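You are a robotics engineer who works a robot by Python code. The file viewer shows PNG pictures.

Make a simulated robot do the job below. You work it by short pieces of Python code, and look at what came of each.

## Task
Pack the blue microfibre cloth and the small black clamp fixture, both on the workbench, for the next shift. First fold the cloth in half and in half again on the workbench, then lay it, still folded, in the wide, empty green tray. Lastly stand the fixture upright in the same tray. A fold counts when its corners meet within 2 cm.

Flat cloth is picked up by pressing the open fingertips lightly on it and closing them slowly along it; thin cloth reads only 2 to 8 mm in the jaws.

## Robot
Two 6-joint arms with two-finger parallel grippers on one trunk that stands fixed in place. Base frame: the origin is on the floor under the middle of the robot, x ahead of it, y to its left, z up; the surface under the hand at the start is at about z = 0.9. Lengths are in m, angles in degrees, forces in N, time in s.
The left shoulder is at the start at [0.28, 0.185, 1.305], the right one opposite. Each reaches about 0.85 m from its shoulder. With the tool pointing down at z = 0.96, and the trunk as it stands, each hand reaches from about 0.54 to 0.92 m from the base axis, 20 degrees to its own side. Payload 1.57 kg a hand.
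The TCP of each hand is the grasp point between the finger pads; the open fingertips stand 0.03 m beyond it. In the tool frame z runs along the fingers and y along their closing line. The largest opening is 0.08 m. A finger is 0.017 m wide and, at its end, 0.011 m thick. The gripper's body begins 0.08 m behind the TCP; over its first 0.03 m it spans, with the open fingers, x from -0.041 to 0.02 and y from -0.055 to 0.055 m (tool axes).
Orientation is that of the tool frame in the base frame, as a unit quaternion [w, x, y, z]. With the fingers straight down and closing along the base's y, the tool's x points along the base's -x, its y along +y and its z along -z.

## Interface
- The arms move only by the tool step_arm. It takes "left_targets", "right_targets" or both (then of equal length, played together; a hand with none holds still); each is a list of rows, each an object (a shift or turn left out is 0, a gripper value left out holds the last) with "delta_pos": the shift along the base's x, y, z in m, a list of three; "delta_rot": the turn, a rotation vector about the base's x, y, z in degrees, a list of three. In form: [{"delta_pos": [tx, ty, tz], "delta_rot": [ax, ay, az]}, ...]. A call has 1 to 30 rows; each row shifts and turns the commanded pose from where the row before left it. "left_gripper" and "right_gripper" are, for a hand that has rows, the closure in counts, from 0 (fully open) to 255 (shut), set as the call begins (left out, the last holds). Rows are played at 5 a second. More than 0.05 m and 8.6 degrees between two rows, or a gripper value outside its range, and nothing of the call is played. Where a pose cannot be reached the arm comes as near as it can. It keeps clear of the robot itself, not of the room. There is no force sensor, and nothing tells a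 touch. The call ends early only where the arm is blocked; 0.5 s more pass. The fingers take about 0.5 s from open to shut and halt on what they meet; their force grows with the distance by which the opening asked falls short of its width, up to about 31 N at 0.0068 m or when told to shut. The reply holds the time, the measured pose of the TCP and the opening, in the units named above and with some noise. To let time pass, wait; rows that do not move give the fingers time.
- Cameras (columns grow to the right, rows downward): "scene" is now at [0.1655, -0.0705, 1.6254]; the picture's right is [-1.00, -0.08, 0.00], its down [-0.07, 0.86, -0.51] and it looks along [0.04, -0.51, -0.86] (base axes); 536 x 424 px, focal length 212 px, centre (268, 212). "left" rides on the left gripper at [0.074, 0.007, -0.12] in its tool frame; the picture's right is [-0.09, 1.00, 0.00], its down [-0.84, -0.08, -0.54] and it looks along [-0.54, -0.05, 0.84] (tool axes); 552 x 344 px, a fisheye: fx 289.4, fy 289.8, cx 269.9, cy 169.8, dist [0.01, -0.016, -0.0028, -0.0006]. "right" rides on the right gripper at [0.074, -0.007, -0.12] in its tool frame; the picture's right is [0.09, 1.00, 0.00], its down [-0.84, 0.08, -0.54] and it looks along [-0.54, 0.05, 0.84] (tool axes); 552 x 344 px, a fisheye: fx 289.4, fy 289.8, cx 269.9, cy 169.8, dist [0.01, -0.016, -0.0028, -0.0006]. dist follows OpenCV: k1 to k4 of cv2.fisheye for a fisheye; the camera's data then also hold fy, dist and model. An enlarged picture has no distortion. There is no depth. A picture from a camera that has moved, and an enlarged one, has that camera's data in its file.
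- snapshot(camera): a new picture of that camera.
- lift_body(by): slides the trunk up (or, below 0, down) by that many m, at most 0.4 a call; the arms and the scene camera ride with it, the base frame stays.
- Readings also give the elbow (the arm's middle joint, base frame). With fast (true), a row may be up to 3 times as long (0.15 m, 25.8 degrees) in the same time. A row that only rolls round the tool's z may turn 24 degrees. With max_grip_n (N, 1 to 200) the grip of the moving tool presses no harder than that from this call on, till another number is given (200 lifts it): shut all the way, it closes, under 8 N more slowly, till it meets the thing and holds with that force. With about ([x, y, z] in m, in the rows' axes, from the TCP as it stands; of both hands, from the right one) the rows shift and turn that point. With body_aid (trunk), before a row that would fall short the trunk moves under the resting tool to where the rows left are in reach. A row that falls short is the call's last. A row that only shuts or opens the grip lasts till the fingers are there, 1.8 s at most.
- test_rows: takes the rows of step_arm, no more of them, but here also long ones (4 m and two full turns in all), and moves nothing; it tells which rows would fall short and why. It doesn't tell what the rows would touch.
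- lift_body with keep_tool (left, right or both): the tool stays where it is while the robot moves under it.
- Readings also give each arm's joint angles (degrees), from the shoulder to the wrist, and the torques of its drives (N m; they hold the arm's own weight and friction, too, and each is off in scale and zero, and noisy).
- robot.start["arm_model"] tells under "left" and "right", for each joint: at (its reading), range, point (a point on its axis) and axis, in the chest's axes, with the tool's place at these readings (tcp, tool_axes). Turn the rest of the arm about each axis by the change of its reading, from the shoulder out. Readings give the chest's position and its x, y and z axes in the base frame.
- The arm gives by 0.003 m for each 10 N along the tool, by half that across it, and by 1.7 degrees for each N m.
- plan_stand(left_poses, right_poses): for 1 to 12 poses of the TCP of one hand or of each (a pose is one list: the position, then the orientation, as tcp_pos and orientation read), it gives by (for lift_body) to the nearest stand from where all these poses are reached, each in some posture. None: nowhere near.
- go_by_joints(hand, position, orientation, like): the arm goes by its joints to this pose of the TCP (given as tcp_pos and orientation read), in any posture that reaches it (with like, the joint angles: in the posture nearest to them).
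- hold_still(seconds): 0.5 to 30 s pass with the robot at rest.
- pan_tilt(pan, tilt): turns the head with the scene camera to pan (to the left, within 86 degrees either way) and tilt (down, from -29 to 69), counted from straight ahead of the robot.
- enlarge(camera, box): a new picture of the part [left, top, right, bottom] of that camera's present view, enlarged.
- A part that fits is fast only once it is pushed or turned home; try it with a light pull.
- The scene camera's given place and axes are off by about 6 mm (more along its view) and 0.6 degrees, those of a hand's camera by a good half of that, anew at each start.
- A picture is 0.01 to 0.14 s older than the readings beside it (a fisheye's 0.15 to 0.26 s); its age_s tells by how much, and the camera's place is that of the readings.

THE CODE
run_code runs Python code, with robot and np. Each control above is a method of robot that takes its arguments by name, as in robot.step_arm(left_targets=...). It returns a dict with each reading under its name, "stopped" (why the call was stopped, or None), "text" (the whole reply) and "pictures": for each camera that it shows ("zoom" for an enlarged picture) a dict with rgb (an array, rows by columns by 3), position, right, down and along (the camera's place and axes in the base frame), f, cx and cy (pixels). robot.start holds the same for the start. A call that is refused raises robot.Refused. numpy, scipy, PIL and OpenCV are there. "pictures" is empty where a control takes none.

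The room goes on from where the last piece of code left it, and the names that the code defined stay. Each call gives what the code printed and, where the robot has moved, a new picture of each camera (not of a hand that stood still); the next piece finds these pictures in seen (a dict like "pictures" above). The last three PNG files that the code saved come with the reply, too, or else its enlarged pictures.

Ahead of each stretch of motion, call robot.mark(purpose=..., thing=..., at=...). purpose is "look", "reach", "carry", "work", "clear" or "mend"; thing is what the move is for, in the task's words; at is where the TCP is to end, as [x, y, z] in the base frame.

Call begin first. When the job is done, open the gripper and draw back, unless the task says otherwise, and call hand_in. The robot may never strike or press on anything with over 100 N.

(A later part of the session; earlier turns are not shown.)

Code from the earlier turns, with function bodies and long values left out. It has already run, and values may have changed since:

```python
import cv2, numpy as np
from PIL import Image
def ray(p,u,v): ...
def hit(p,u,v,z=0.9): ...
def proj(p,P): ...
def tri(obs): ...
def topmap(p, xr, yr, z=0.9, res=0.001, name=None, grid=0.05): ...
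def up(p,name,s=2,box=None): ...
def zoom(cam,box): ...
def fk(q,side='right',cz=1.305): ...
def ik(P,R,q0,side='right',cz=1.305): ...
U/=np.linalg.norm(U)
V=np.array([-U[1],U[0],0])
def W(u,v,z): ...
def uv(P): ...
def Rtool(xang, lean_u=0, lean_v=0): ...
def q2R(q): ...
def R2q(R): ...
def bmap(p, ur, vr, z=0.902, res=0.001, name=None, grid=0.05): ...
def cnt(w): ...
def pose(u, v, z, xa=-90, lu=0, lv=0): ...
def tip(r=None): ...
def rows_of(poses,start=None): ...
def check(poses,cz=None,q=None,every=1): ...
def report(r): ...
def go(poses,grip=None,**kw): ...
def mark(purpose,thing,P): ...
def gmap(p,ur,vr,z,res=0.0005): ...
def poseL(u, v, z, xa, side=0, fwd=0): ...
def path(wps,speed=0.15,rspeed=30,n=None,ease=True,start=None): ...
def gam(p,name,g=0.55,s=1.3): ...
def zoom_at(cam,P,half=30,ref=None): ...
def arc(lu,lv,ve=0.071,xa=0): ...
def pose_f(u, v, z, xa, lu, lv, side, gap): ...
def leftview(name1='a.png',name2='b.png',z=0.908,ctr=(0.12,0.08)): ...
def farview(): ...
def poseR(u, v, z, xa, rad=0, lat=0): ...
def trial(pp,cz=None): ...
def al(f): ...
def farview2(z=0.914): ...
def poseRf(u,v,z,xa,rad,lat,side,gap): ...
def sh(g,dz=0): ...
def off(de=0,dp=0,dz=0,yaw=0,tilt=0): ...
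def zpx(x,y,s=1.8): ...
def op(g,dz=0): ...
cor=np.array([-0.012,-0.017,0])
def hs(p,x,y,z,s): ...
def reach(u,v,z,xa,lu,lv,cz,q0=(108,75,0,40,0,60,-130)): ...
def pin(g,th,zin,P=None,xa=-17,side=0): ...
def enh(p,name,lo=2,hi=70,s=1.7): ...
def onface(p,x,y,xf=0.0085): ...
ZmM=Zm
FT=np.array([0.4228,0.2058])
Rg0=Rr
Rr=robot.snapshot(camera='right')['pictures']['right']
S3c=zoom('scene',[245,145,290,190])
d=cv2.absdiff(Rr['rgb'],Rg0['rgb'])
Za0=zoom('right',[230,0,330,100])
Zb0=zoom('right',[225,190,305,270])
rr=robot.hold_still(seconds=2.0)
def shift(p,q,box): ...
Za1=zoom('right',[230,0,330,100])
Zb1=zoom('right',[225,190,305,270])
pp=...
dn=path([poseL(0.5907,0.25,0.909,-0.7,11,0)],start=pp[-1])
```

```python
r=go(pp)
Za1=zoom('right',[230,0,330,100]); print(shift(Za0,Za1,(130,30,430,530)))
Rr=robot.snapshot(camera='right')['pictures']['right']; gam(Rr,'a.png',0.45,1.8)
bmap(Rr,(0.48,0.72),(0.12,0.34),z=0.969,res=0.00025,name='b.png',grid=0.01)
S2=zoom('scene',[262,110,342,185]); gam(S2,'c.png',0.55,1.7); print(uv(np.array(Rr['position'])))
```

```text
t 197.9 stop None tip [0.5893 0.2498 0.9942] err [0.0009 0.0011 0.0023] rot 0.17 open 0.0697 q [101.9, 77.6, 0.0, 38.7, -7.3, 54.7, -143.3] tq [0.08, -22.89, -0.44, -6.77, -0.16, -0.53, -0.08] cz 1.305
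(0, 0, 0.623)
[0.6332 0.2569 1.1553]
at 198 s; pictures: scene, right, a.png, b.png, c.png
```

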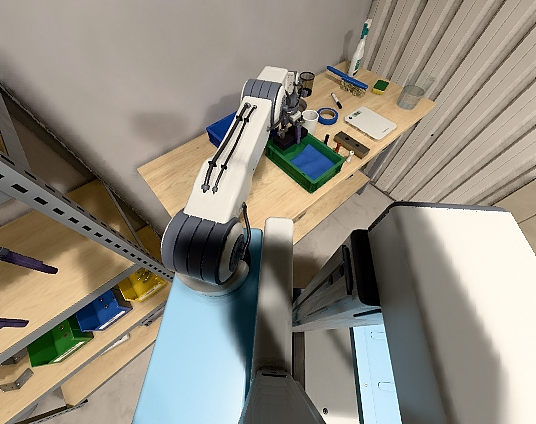

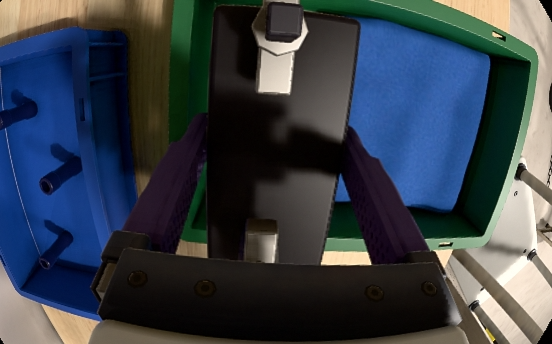

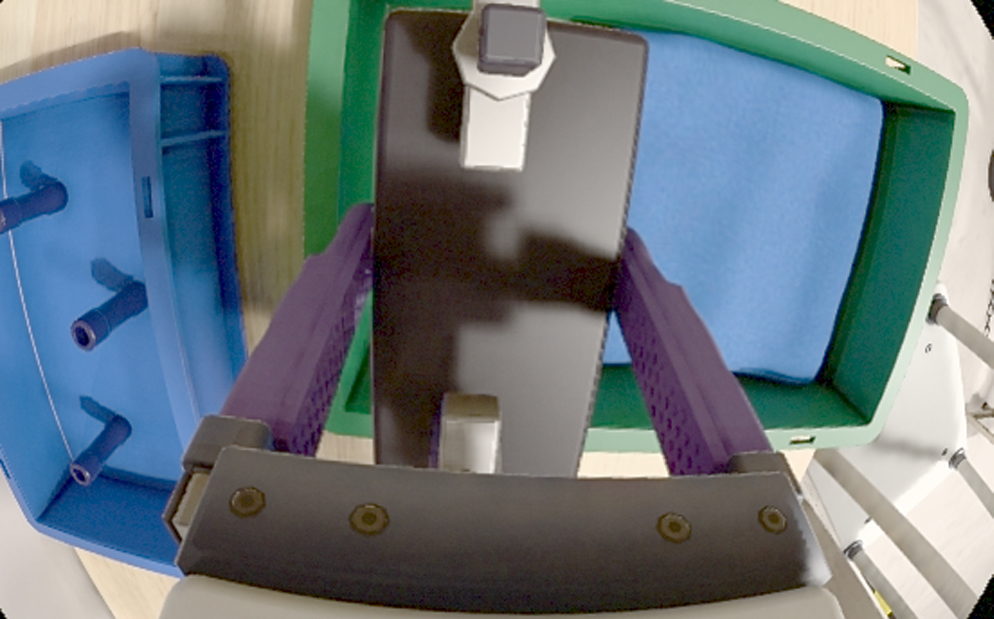

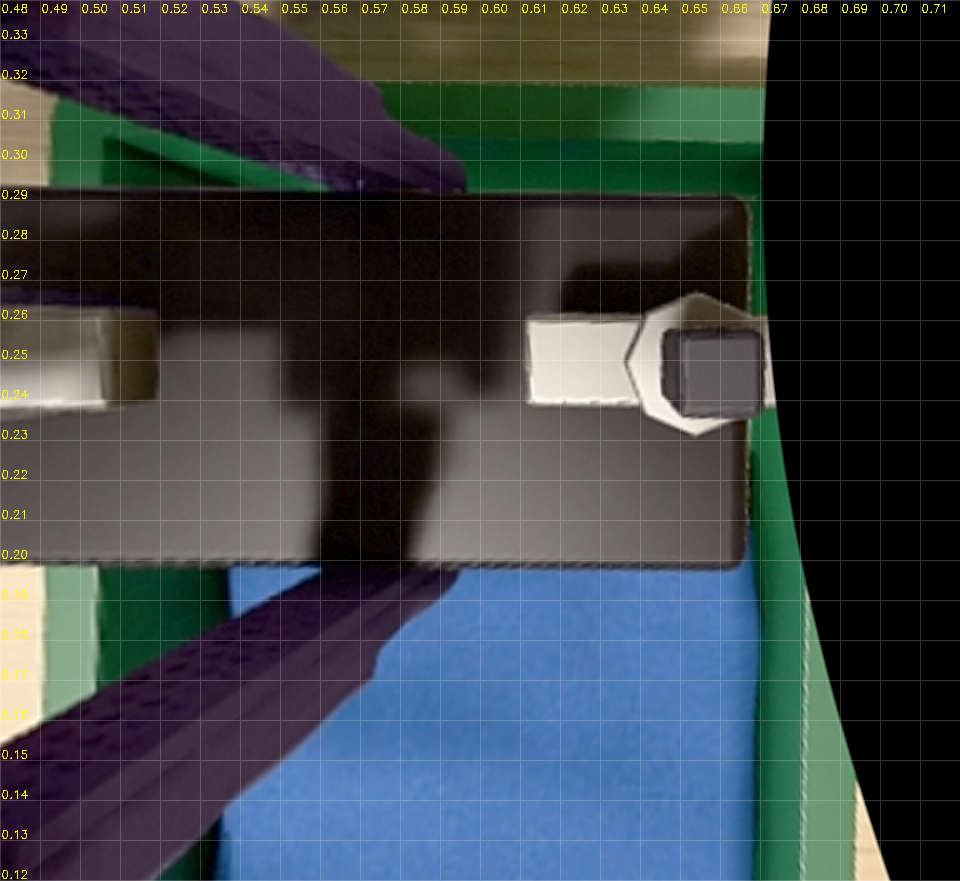

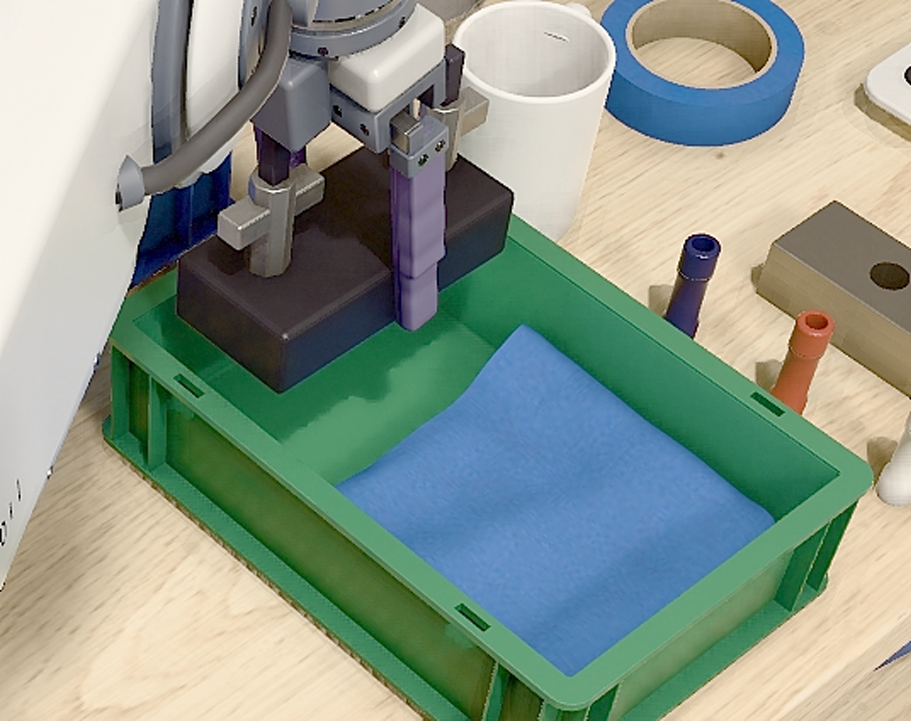

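```python
S2c=dict(S2); S2c['position']=np.array(S2['position'])+(cor[0]-0.005)*U+cor[1]*V
X,er=tri([(ZmM,282/1.5,410/1.5),(S2c,524/1.7,324/1.7)]); print('M1',uv(X),er)
r=go(path([poseL(0.5907,0.2515,0.975,-0.7,11,0),poseL(0.5905,0.2515,0.945,-0.7,11,0)],speed=0.04))
Rr=robot.snapshot(camera='right')['pictures']['right']; gam(Rr,'a.png',0.45,1.8)
Zl=zoom('right',[120,60,240,200]); gam(Zl,'b.png',0.4,1.5)
S2=zoom('scene',[262,110,342,185]); gam(S2,'c.png',0.55,1.7)
```

```text
M1 [0.6617 0.1988 0.9478] [0.001277643993094064, 0.001277643993093998]
t 199.9 stop None tip [0.5911 0.2517 0.9468] err [-0.0003 -0.0006  0.0018] rot 0.14 open 0.0697 q [101.7, 85.3, 0.0, 31.5, -7.3, 54.2, -143.1] tq [0.06, -22.19, -0.5, -7.26, -0.11, -0.38, -0.11] cz 1.305
at 200 s; pictures: scene, right, a.png, b.png, c.png
```

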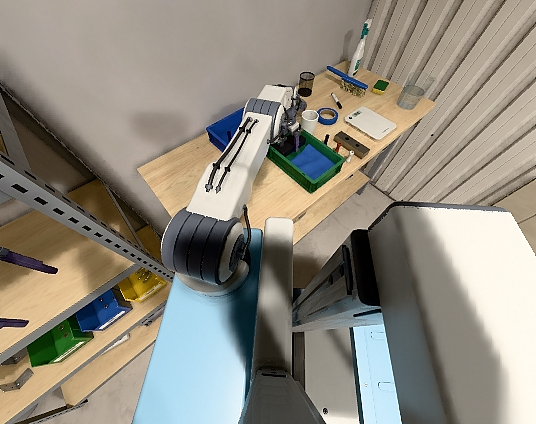

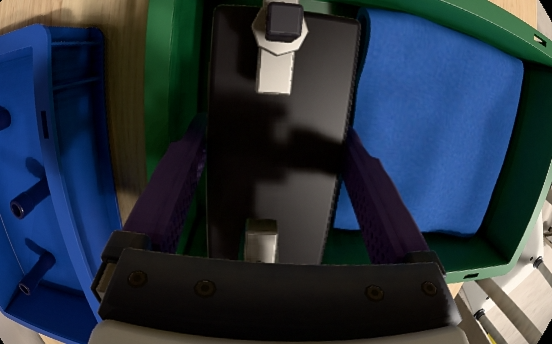

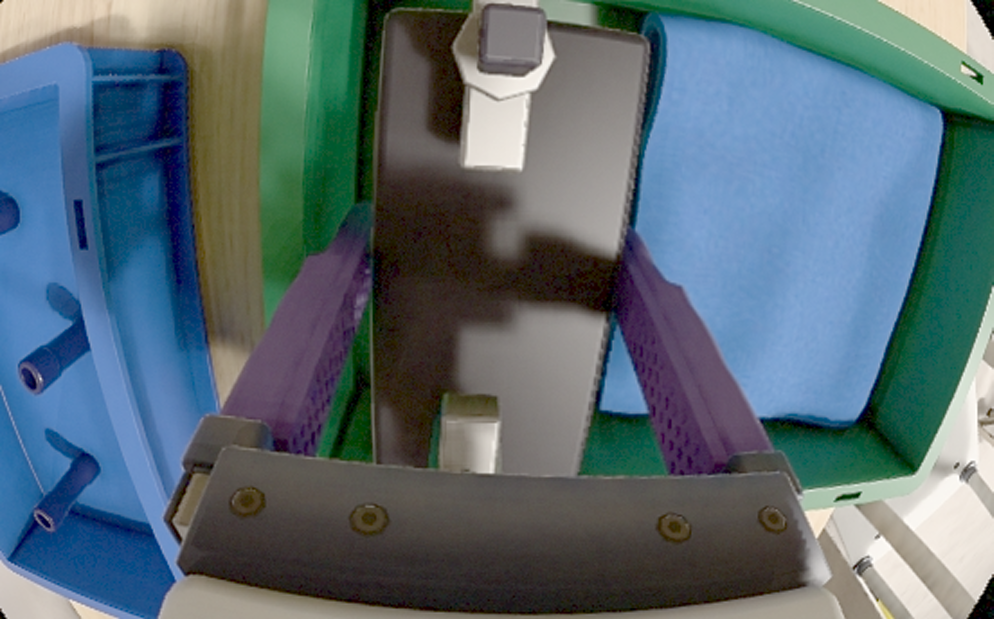

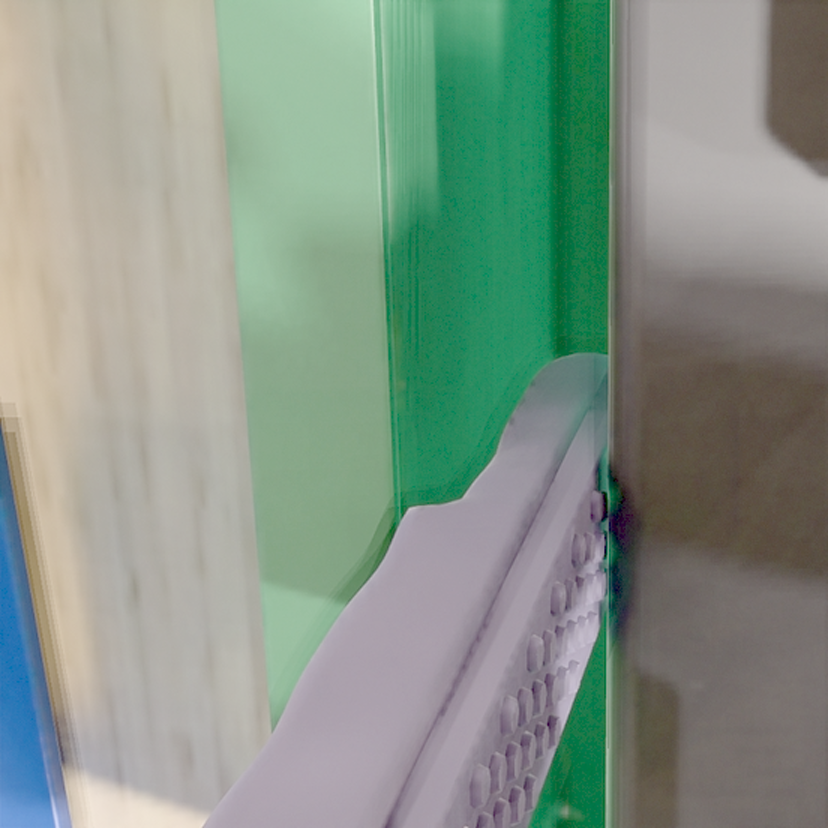

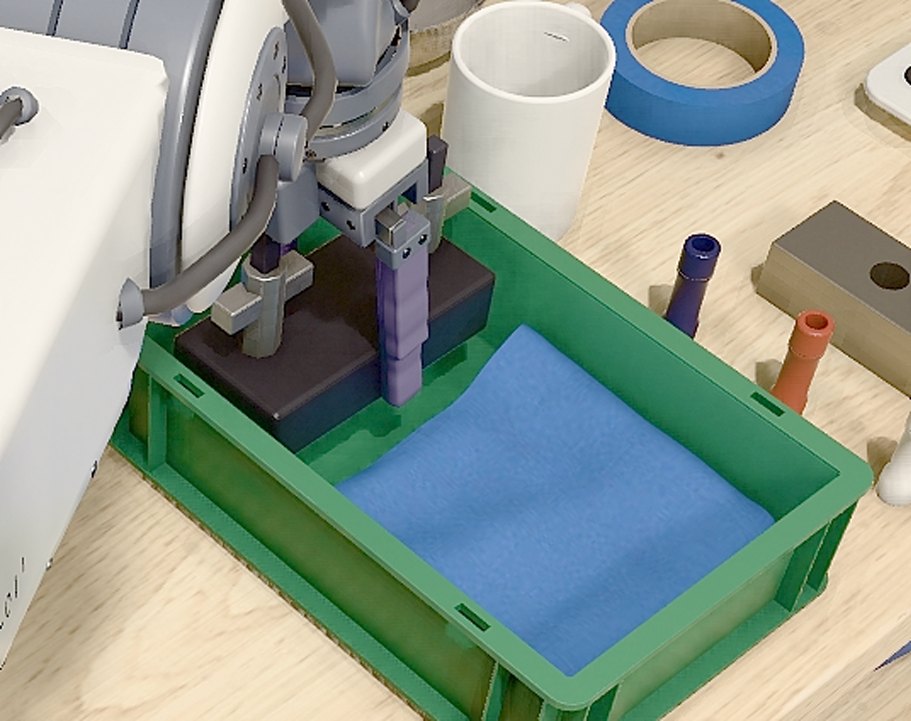

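```python
r=go(path([poseL(0.590,0.2512,0.922,-0.7,11.2,0),poseL(0.5897,0.2512,0.9095,-0.7,11.3,0)],speed=0.025))
Rr=robot.snapshot(camera='right')['pictures']['right']; gam(Rr,'a.png',0.45,1.8)
Za1=zoom('right',[230,0,330,100]); print(shift(Za0,Za1,(130,30,430,530)))
Zl=zoom('right',[330,0,430,130]); gam(Zl,'b.png',0.4,1.6)
S2=zoom('scene',[262,110,342,185]); gam(S2,'c.png',0.55,1.7)
```

```text
t 201.9 stop None tip [0.5896 0.2524 0.9133] err [ 0.0011 -0.0007  0.0038] rot 0.25 open 0.0697 q [101.6, 91.1, 0.0, 25.8, -7.8, 53.7, -142.7] tq [0.49, -19.94, -0.51, -6.02, -0.07, -0.76, -0.08] cz 1.3051
(0, 0, 0.614)
at 202 s; pictures: scene, right, a.png, b.png, c.png
```

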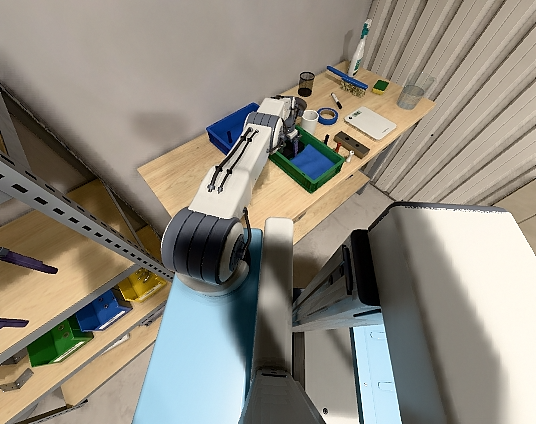

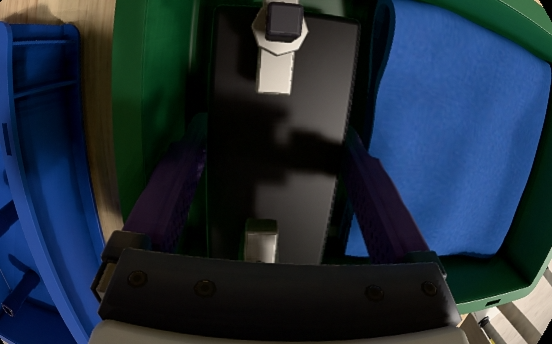

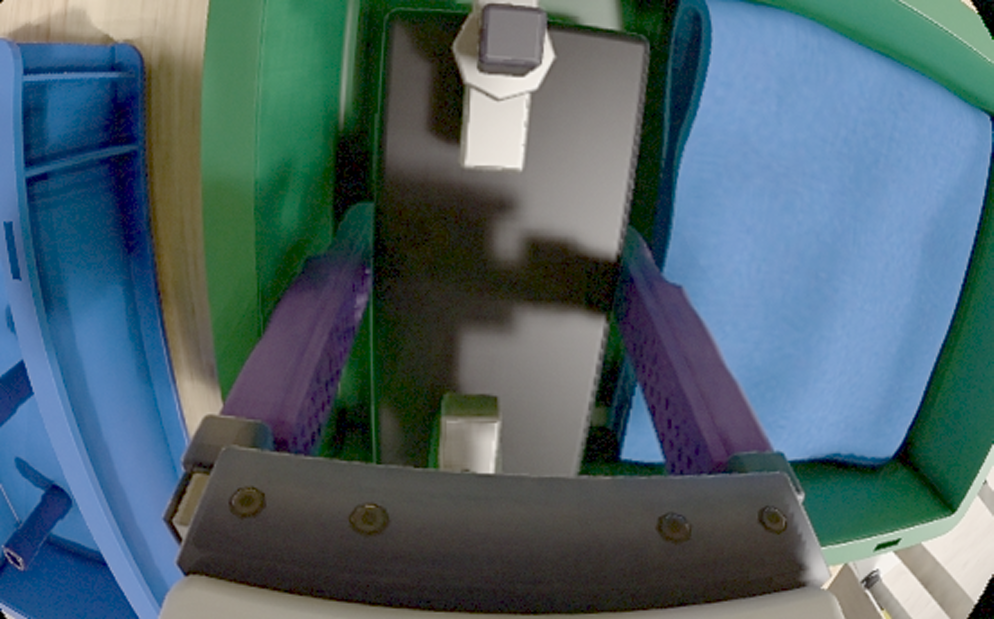

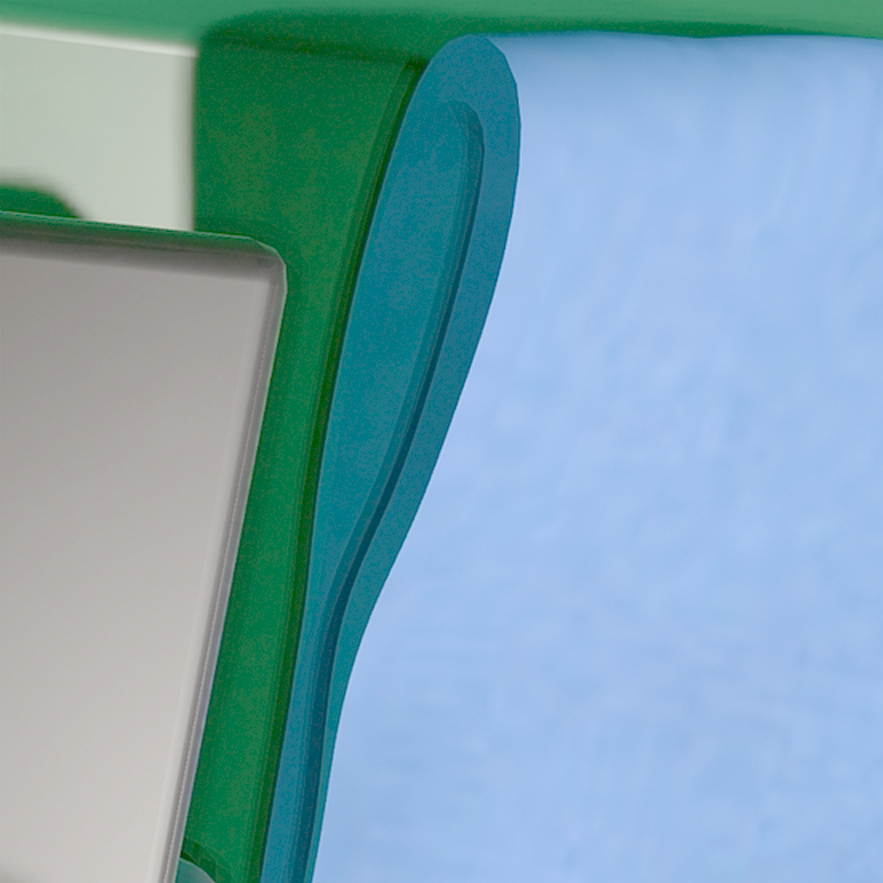

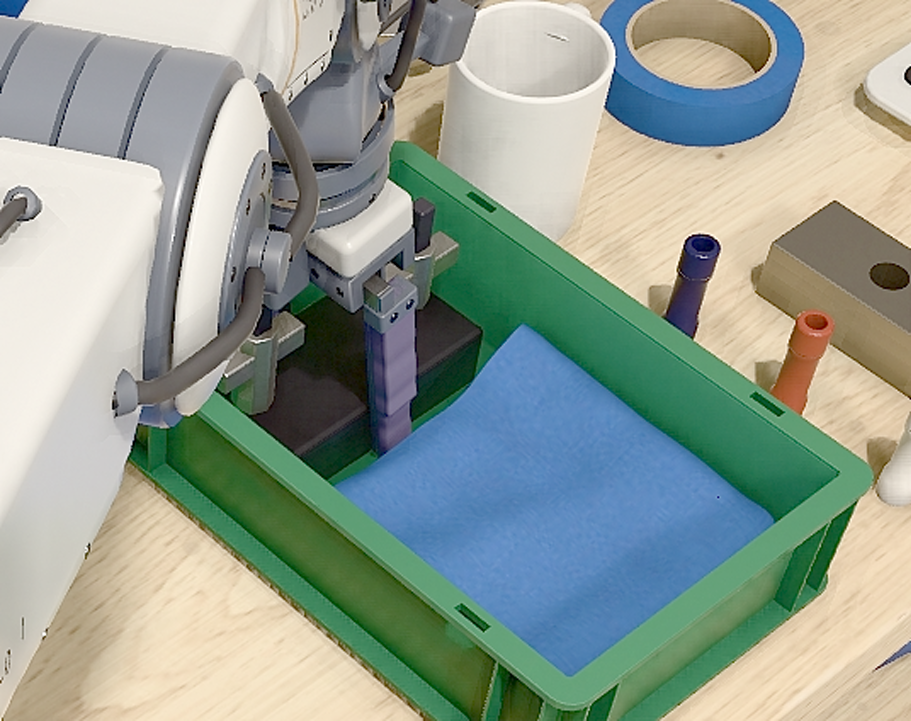

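```python
r=go([poseL(0.5897,0.2508,0.9083,-0.7,11.3,0)]*2)
mark('clear','small black clamp fixture',poseL(0.55,0.245,1.08,-0.7,13,0)[0])
r=go([poseL(0.5897,0.2508,0.9092,-0.7,11.3,0)]+[poseL(0.5897,0.2508,0.9105,-0.7,11.3,0)]*3,grip=cnt(0.0748))
Rr=robot.snapshot(camera='right')['pictures']['right']; gam(Rr,'a.png',0.45,1.8)
Zl=zoom('right',[150,70,250,190]); gam(Zl,'b.png',0.4,1.5)
Zl=zoom('right',[310,80,410,200]); gam(Zl,'c.png',0.4,1.5)
```

```text
t 202.4 stop None tip [0.5894 0.2521 0.9133] err [ 0.0013 -0.0007  0.005 ] rot 0.25 open 0.0697 q [101.6, 91.0, 0.0, 26.0, -7.8, 53.6, -142.8] tq [1.13, -16.67, -0.45, -3.77, -0.49, -0.63, 0.08] cz 1.3051
t 203.6 stop None tip [0.5893 0.2511 0.9105] err [ 0.0006  0.0001 -0.    ] rot 0.25 open 0.0747 q [101.6, 91.4, 0.0, 25.5, -7.8, 53.7, -142.8] tq [0.12, -19.3, -0.59, -4.9, -0.01, -0.24, -0.07] cz 1.305
at 204 s; pictures: scene, right, a.png, b.png, c.png
```

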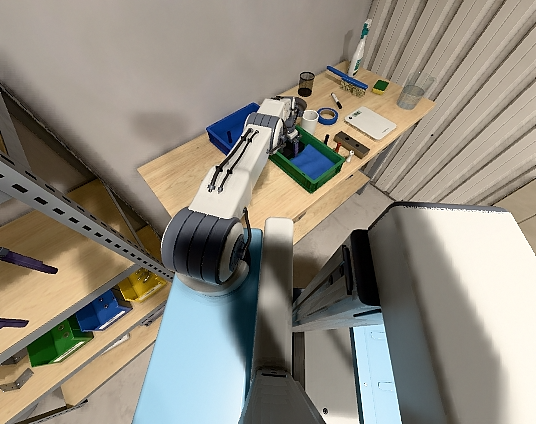

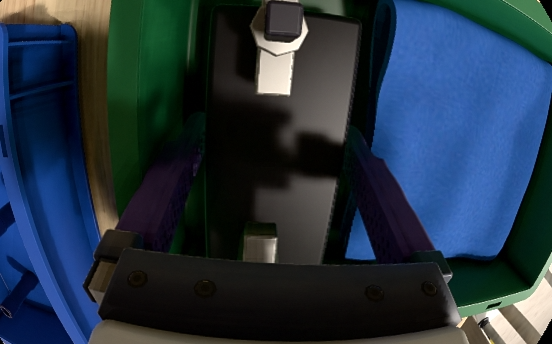

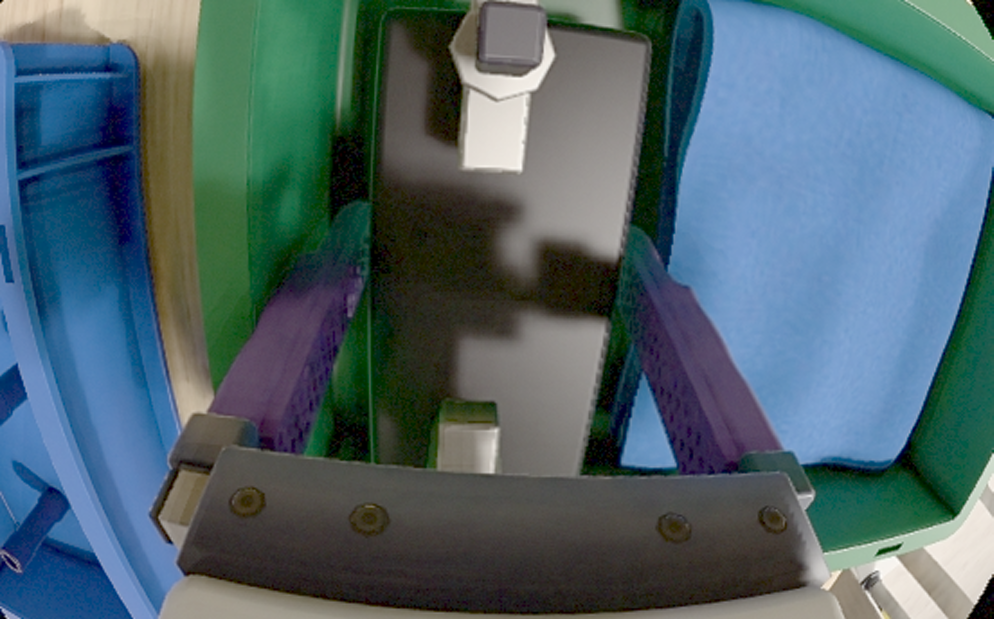

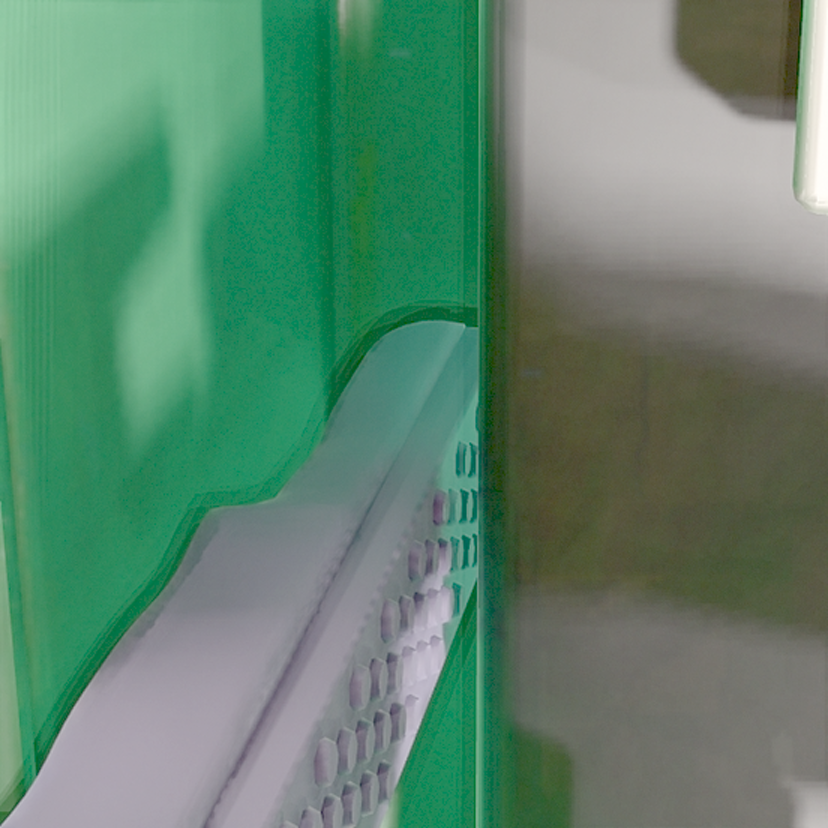

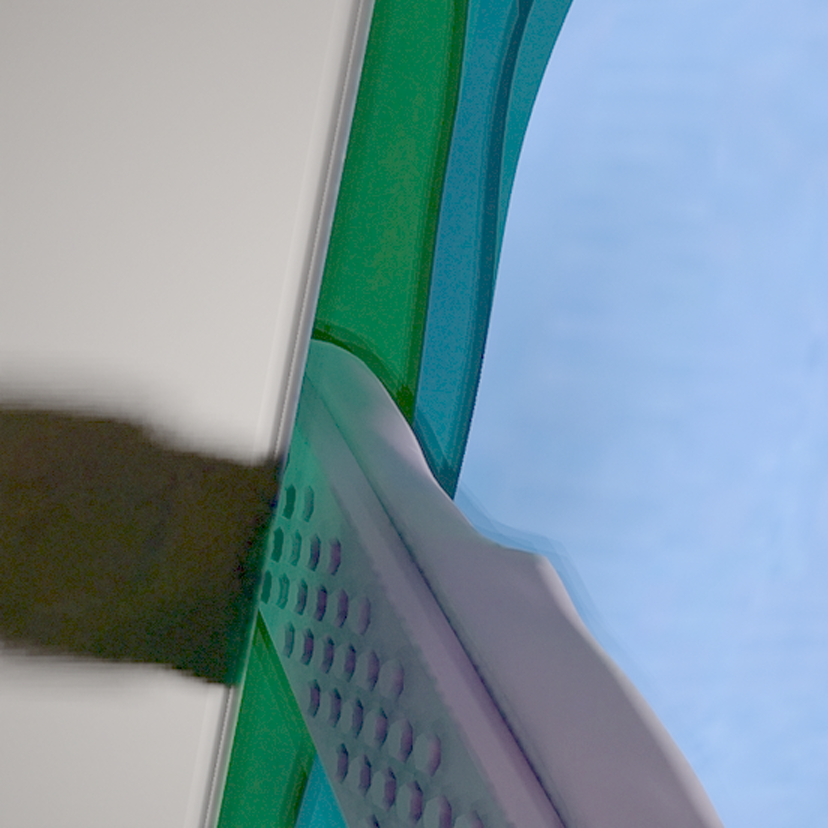

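```python
pp=path([poseL(0.5897,0.2512,0.945,-0.7,11.3,0),poseL(0.5897,0.2505,0.985,-0.7,11.3,0),poseL(0.588,0.245,1.04,-0.7,11.3,0)],speed=0.08)
r=go(pp)
Rr=robot.snapshot(camera='right')['pictures']['right']; gam(Rr,'a.png',0.45,1.8)
P_=proj(Rr,W(0.522,0.195,0.925))[0]; print(P_)
Zc=zoom('right',[int(P_[0]-35),int(P_[1]-45),int(P_[0]+35),int(P_[1]+25)]); gam(Zc,'b.png',0.4,1.6)
P_=proj(Rr,W(0.66,0.197,0.93))[0]; print(P_)
Zm=zoom('right',[int(P_[0]-40),max(0,int(P_[1]-25)),int(P_[0]+40),max(0,int(P_[1]-25))+80]); gam(Zm,'c.png',0.4,1.6); print(uv(np.array(Rr['position'])))
```

```text
t 206.2 stop None tip [0.5893 0.2445 1.0414] err [-0.0011 -0.0005  0.0014] rot 0.25 open 0.0747 q [102.0, 70.0, 0.0, 45.5, -7.5, 55.0, -143.5] tq [0.32, -18.75, -0.58, -5.18, -0.04, -0.13, -0.06] cz 1.305
[310.5061 172.4041]
[325.2885  36.5852]
[0.63   0.2514 1.2043]
at 206 s; pictures: scene, right, a.png, b.png, c.png
```

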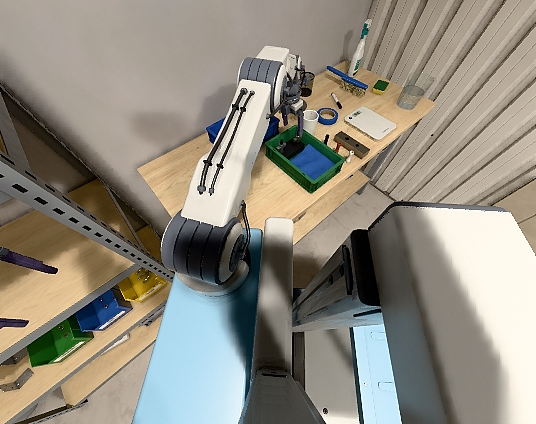

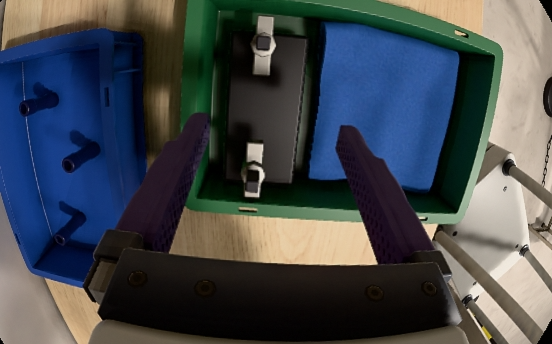

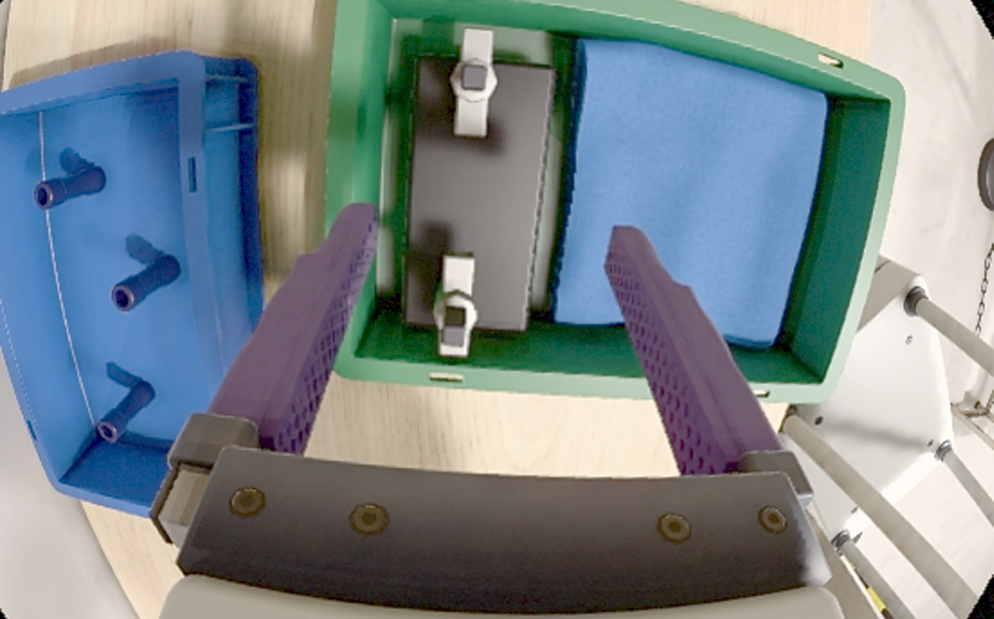

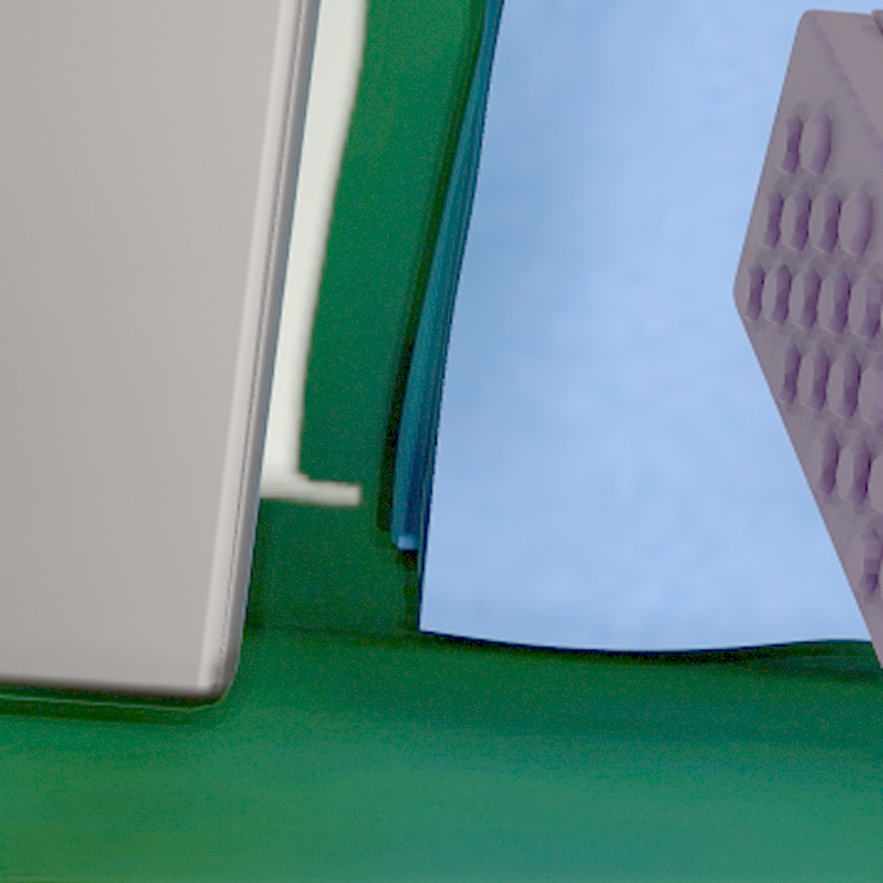

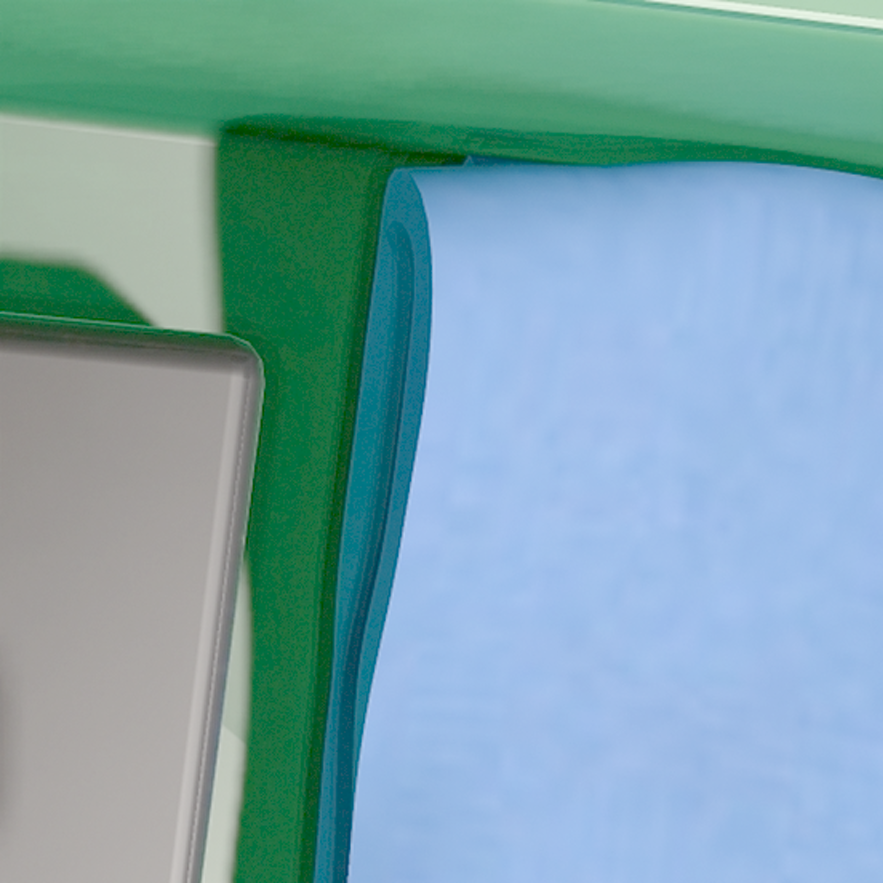

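```python
for z in (0.935,0.94,0.945): print('M1',z,uv(hit(Zm,402/1.6,169/1.6,z)).round(4))
for z in (0.915,0.92,0.925): print('M2',z,uv(hit(Zm,470/1.6,157/1.6,z)).round(4))
for n,pt,z in (('B',(398,547),0.915),('A',(421,631),0.932)): print(n,uv(hit(Zc,pt[0]/1.6,pt[1]/1.6,z)).round(4))
P_=proj(Rr,W(0.668,0.19,0.93))[0]
Zm2=zoom('right',[int(P_[0]-22),int(P_[1]-18),int(P_[0]+28),int(P_[1]+22)]); gam(Zm2,'a.png',0.4,1.7); enh(Zm2,'b.png')
bmap(Rr,(0.49,0.70),(0.01,0.32),z=0.925,res=0.0003,name='c.png',grid=0.02)
```

```text
M1 0.935 [0.6734 0.2018 0.935 ]
M1 0.94 [0.6726 0.2027 0.94  ]
M1 0.945 [0.6718 0.2036 0.945 ]
M2 0.915 [0.6783 0.1913 0.915 ]
M2 0.92 [0.6775 0.1923 0.92  ]
M2 0.925 [0.6766 0.1934 0.925 ]
B [0.5195 0.1969 0.915 ]
A [0.5181 0.197  0.932 ]
at 206 s; pictures: a.png, b.png, c.png
```

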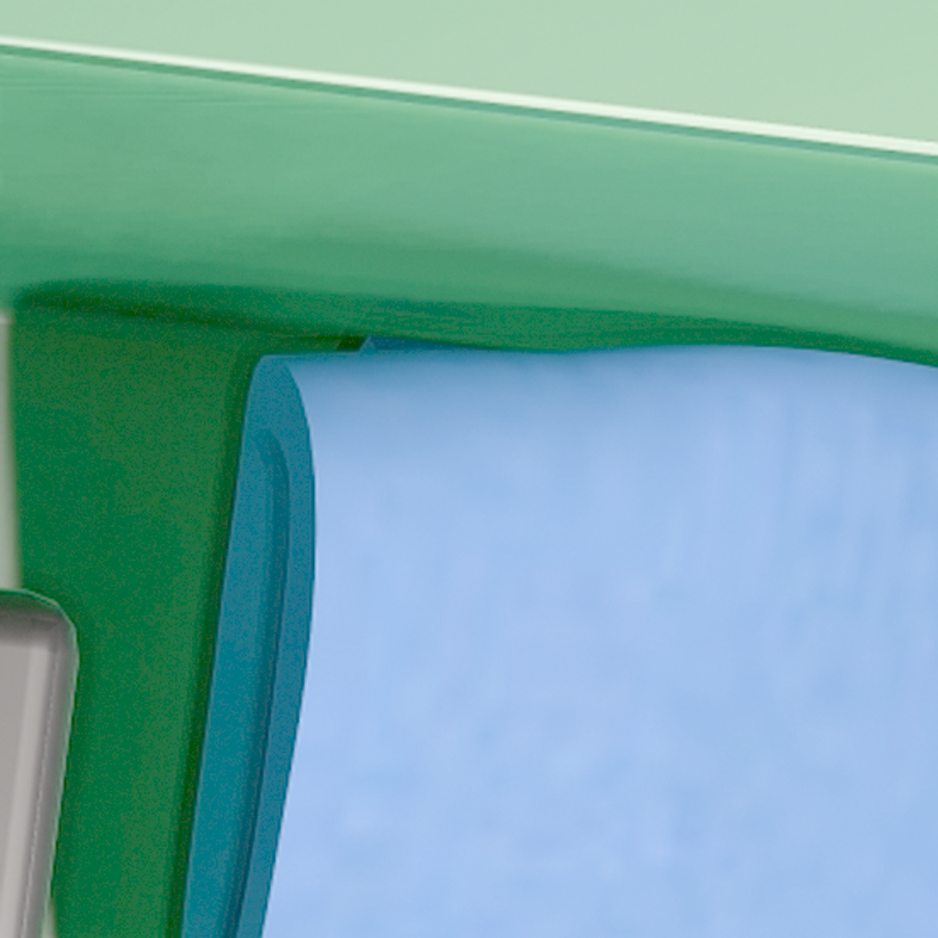

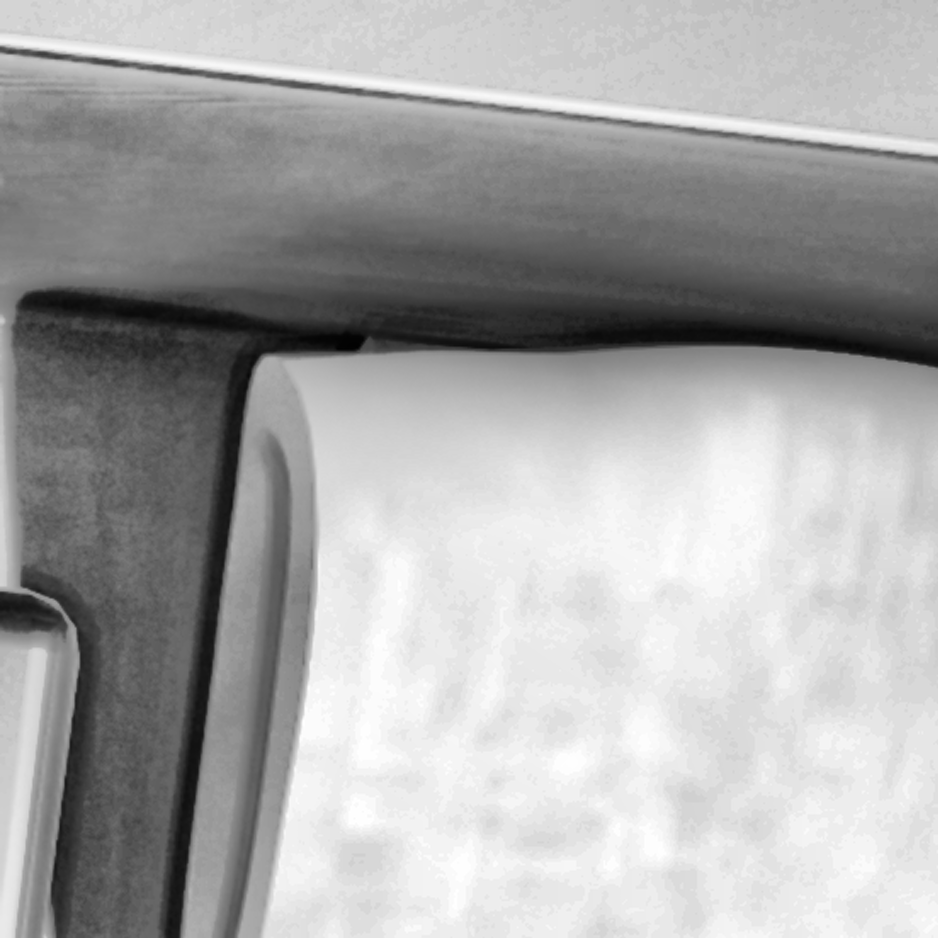

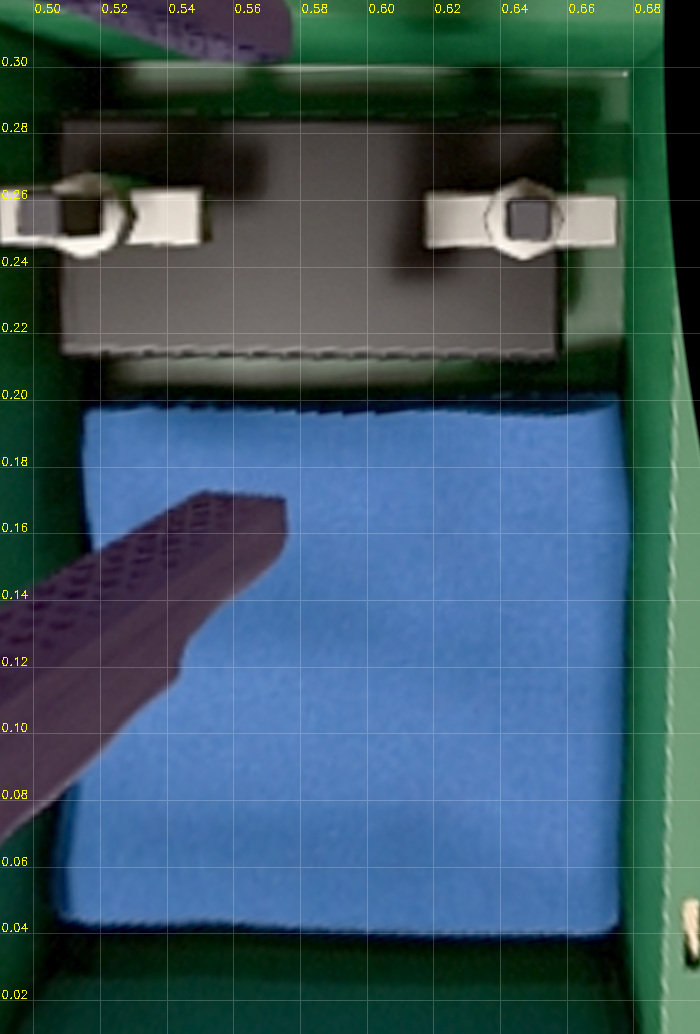

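```python
pe=poseL(0.40,0.22,1.13,-15,5,0)
mark('clear','small black clamp fixture',pe[0])
pp=path([poseL(0.55,0.24,1.085,-3,10,0),pe],speed=0.15); check(pp,every=4)
r=go(pp,grip=0)
S2=zoom('scene',[255,115,355,200]); gam(S2,'a.png',0.6,1.7)
S4=zoom('scene',[190,10,450,215]); gam(S4,'b.png',0.7,1.7)
S0=robot.start['pictures']['scene']; print(S0['position'],S0['along'],S4['position'])
```

```text
0 tip [0.579 0.244 1.054] q [ 102.   67.    0.   49.   -7.   55. -143.] err 0.0 0.0 elb [0.3 0.1 1.4]
4 tip [0.496 0.233 1.112] q [  98.   48.    0.   76.   -7.   50. -133.] err 0.0 0.0 elb [0.25 0.08 1.5 ]
8 tip [0.4  0.22 1.13] q [  94.   35.    0.   97.   -6.   45. -121.] err 0.0 0.0 elb [0.2  0.07 1.55]
t 208.6 stop None tip [0.4011 0.22   1.1303] err [-0.0006 -0.0007  0.0003] rot 0.28 open 0.0798 q [93.6, 35.2, 0.0, 96.7, -6.0, 45.2, -120.6] tq [-0.19, -13.48, -0.56, -4.11, 0.08, -0.05, -0.02] cz 1.305
[ 0.1655 -0.0705  1.6254] [ 0.0387 -0.5105 -0.859 ] [ 0.1655 -0.0706  1.6254]
at 209 s; pictures: scene, right, a.png, b.png
```

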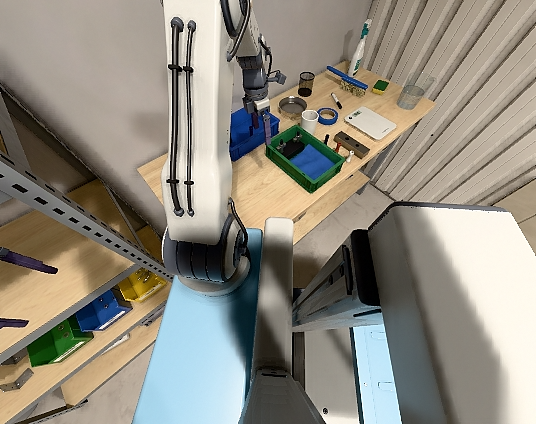

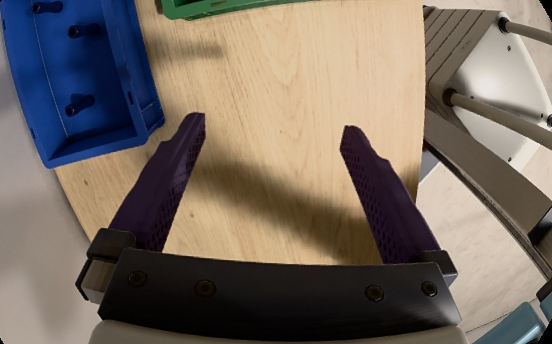

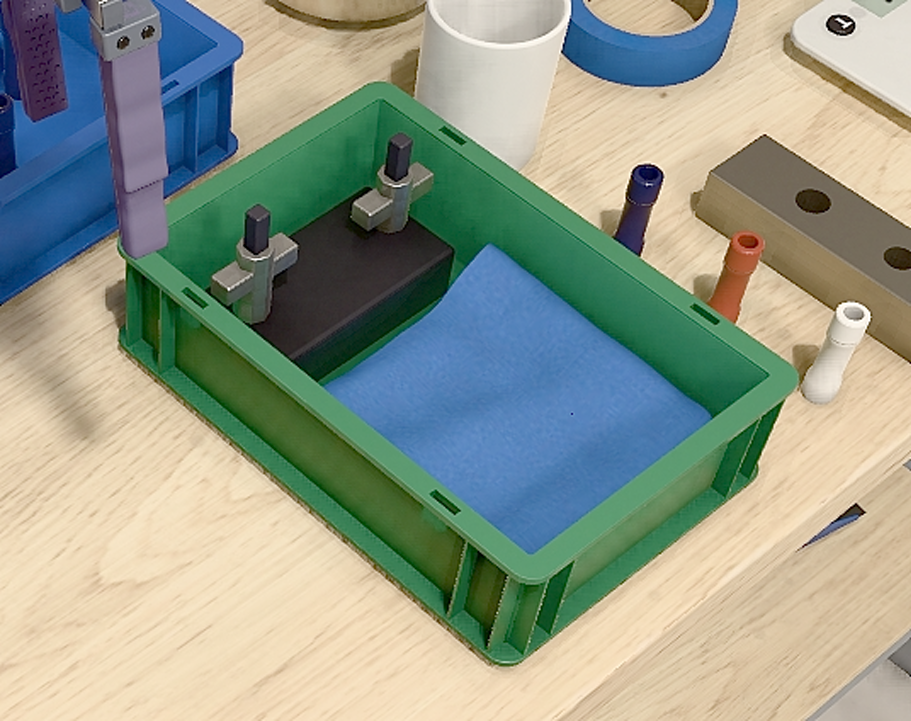

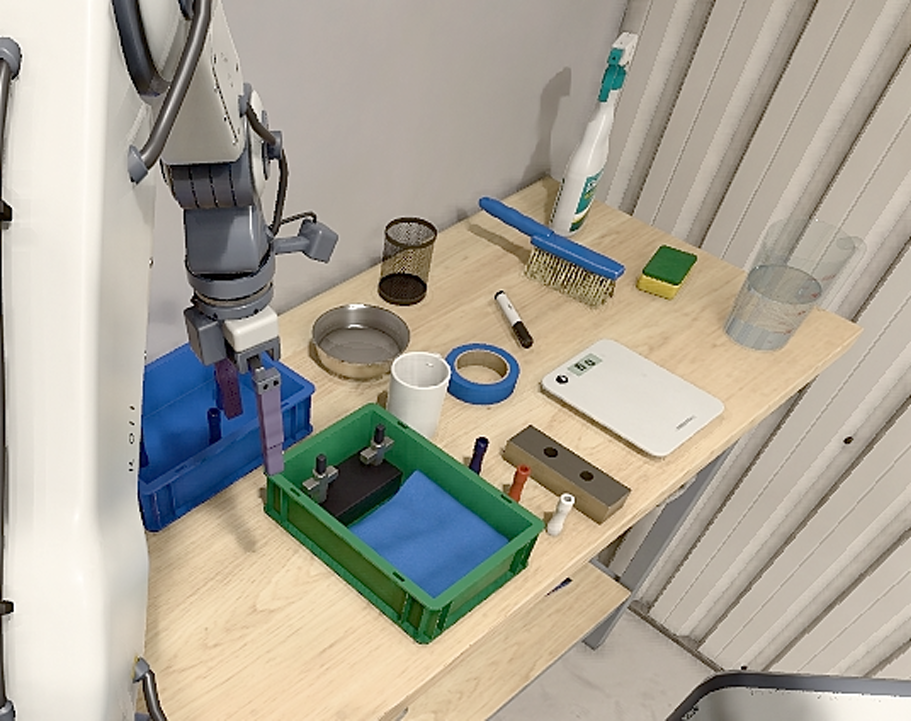

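Request:
hand_in()

```text
Handed in.
```

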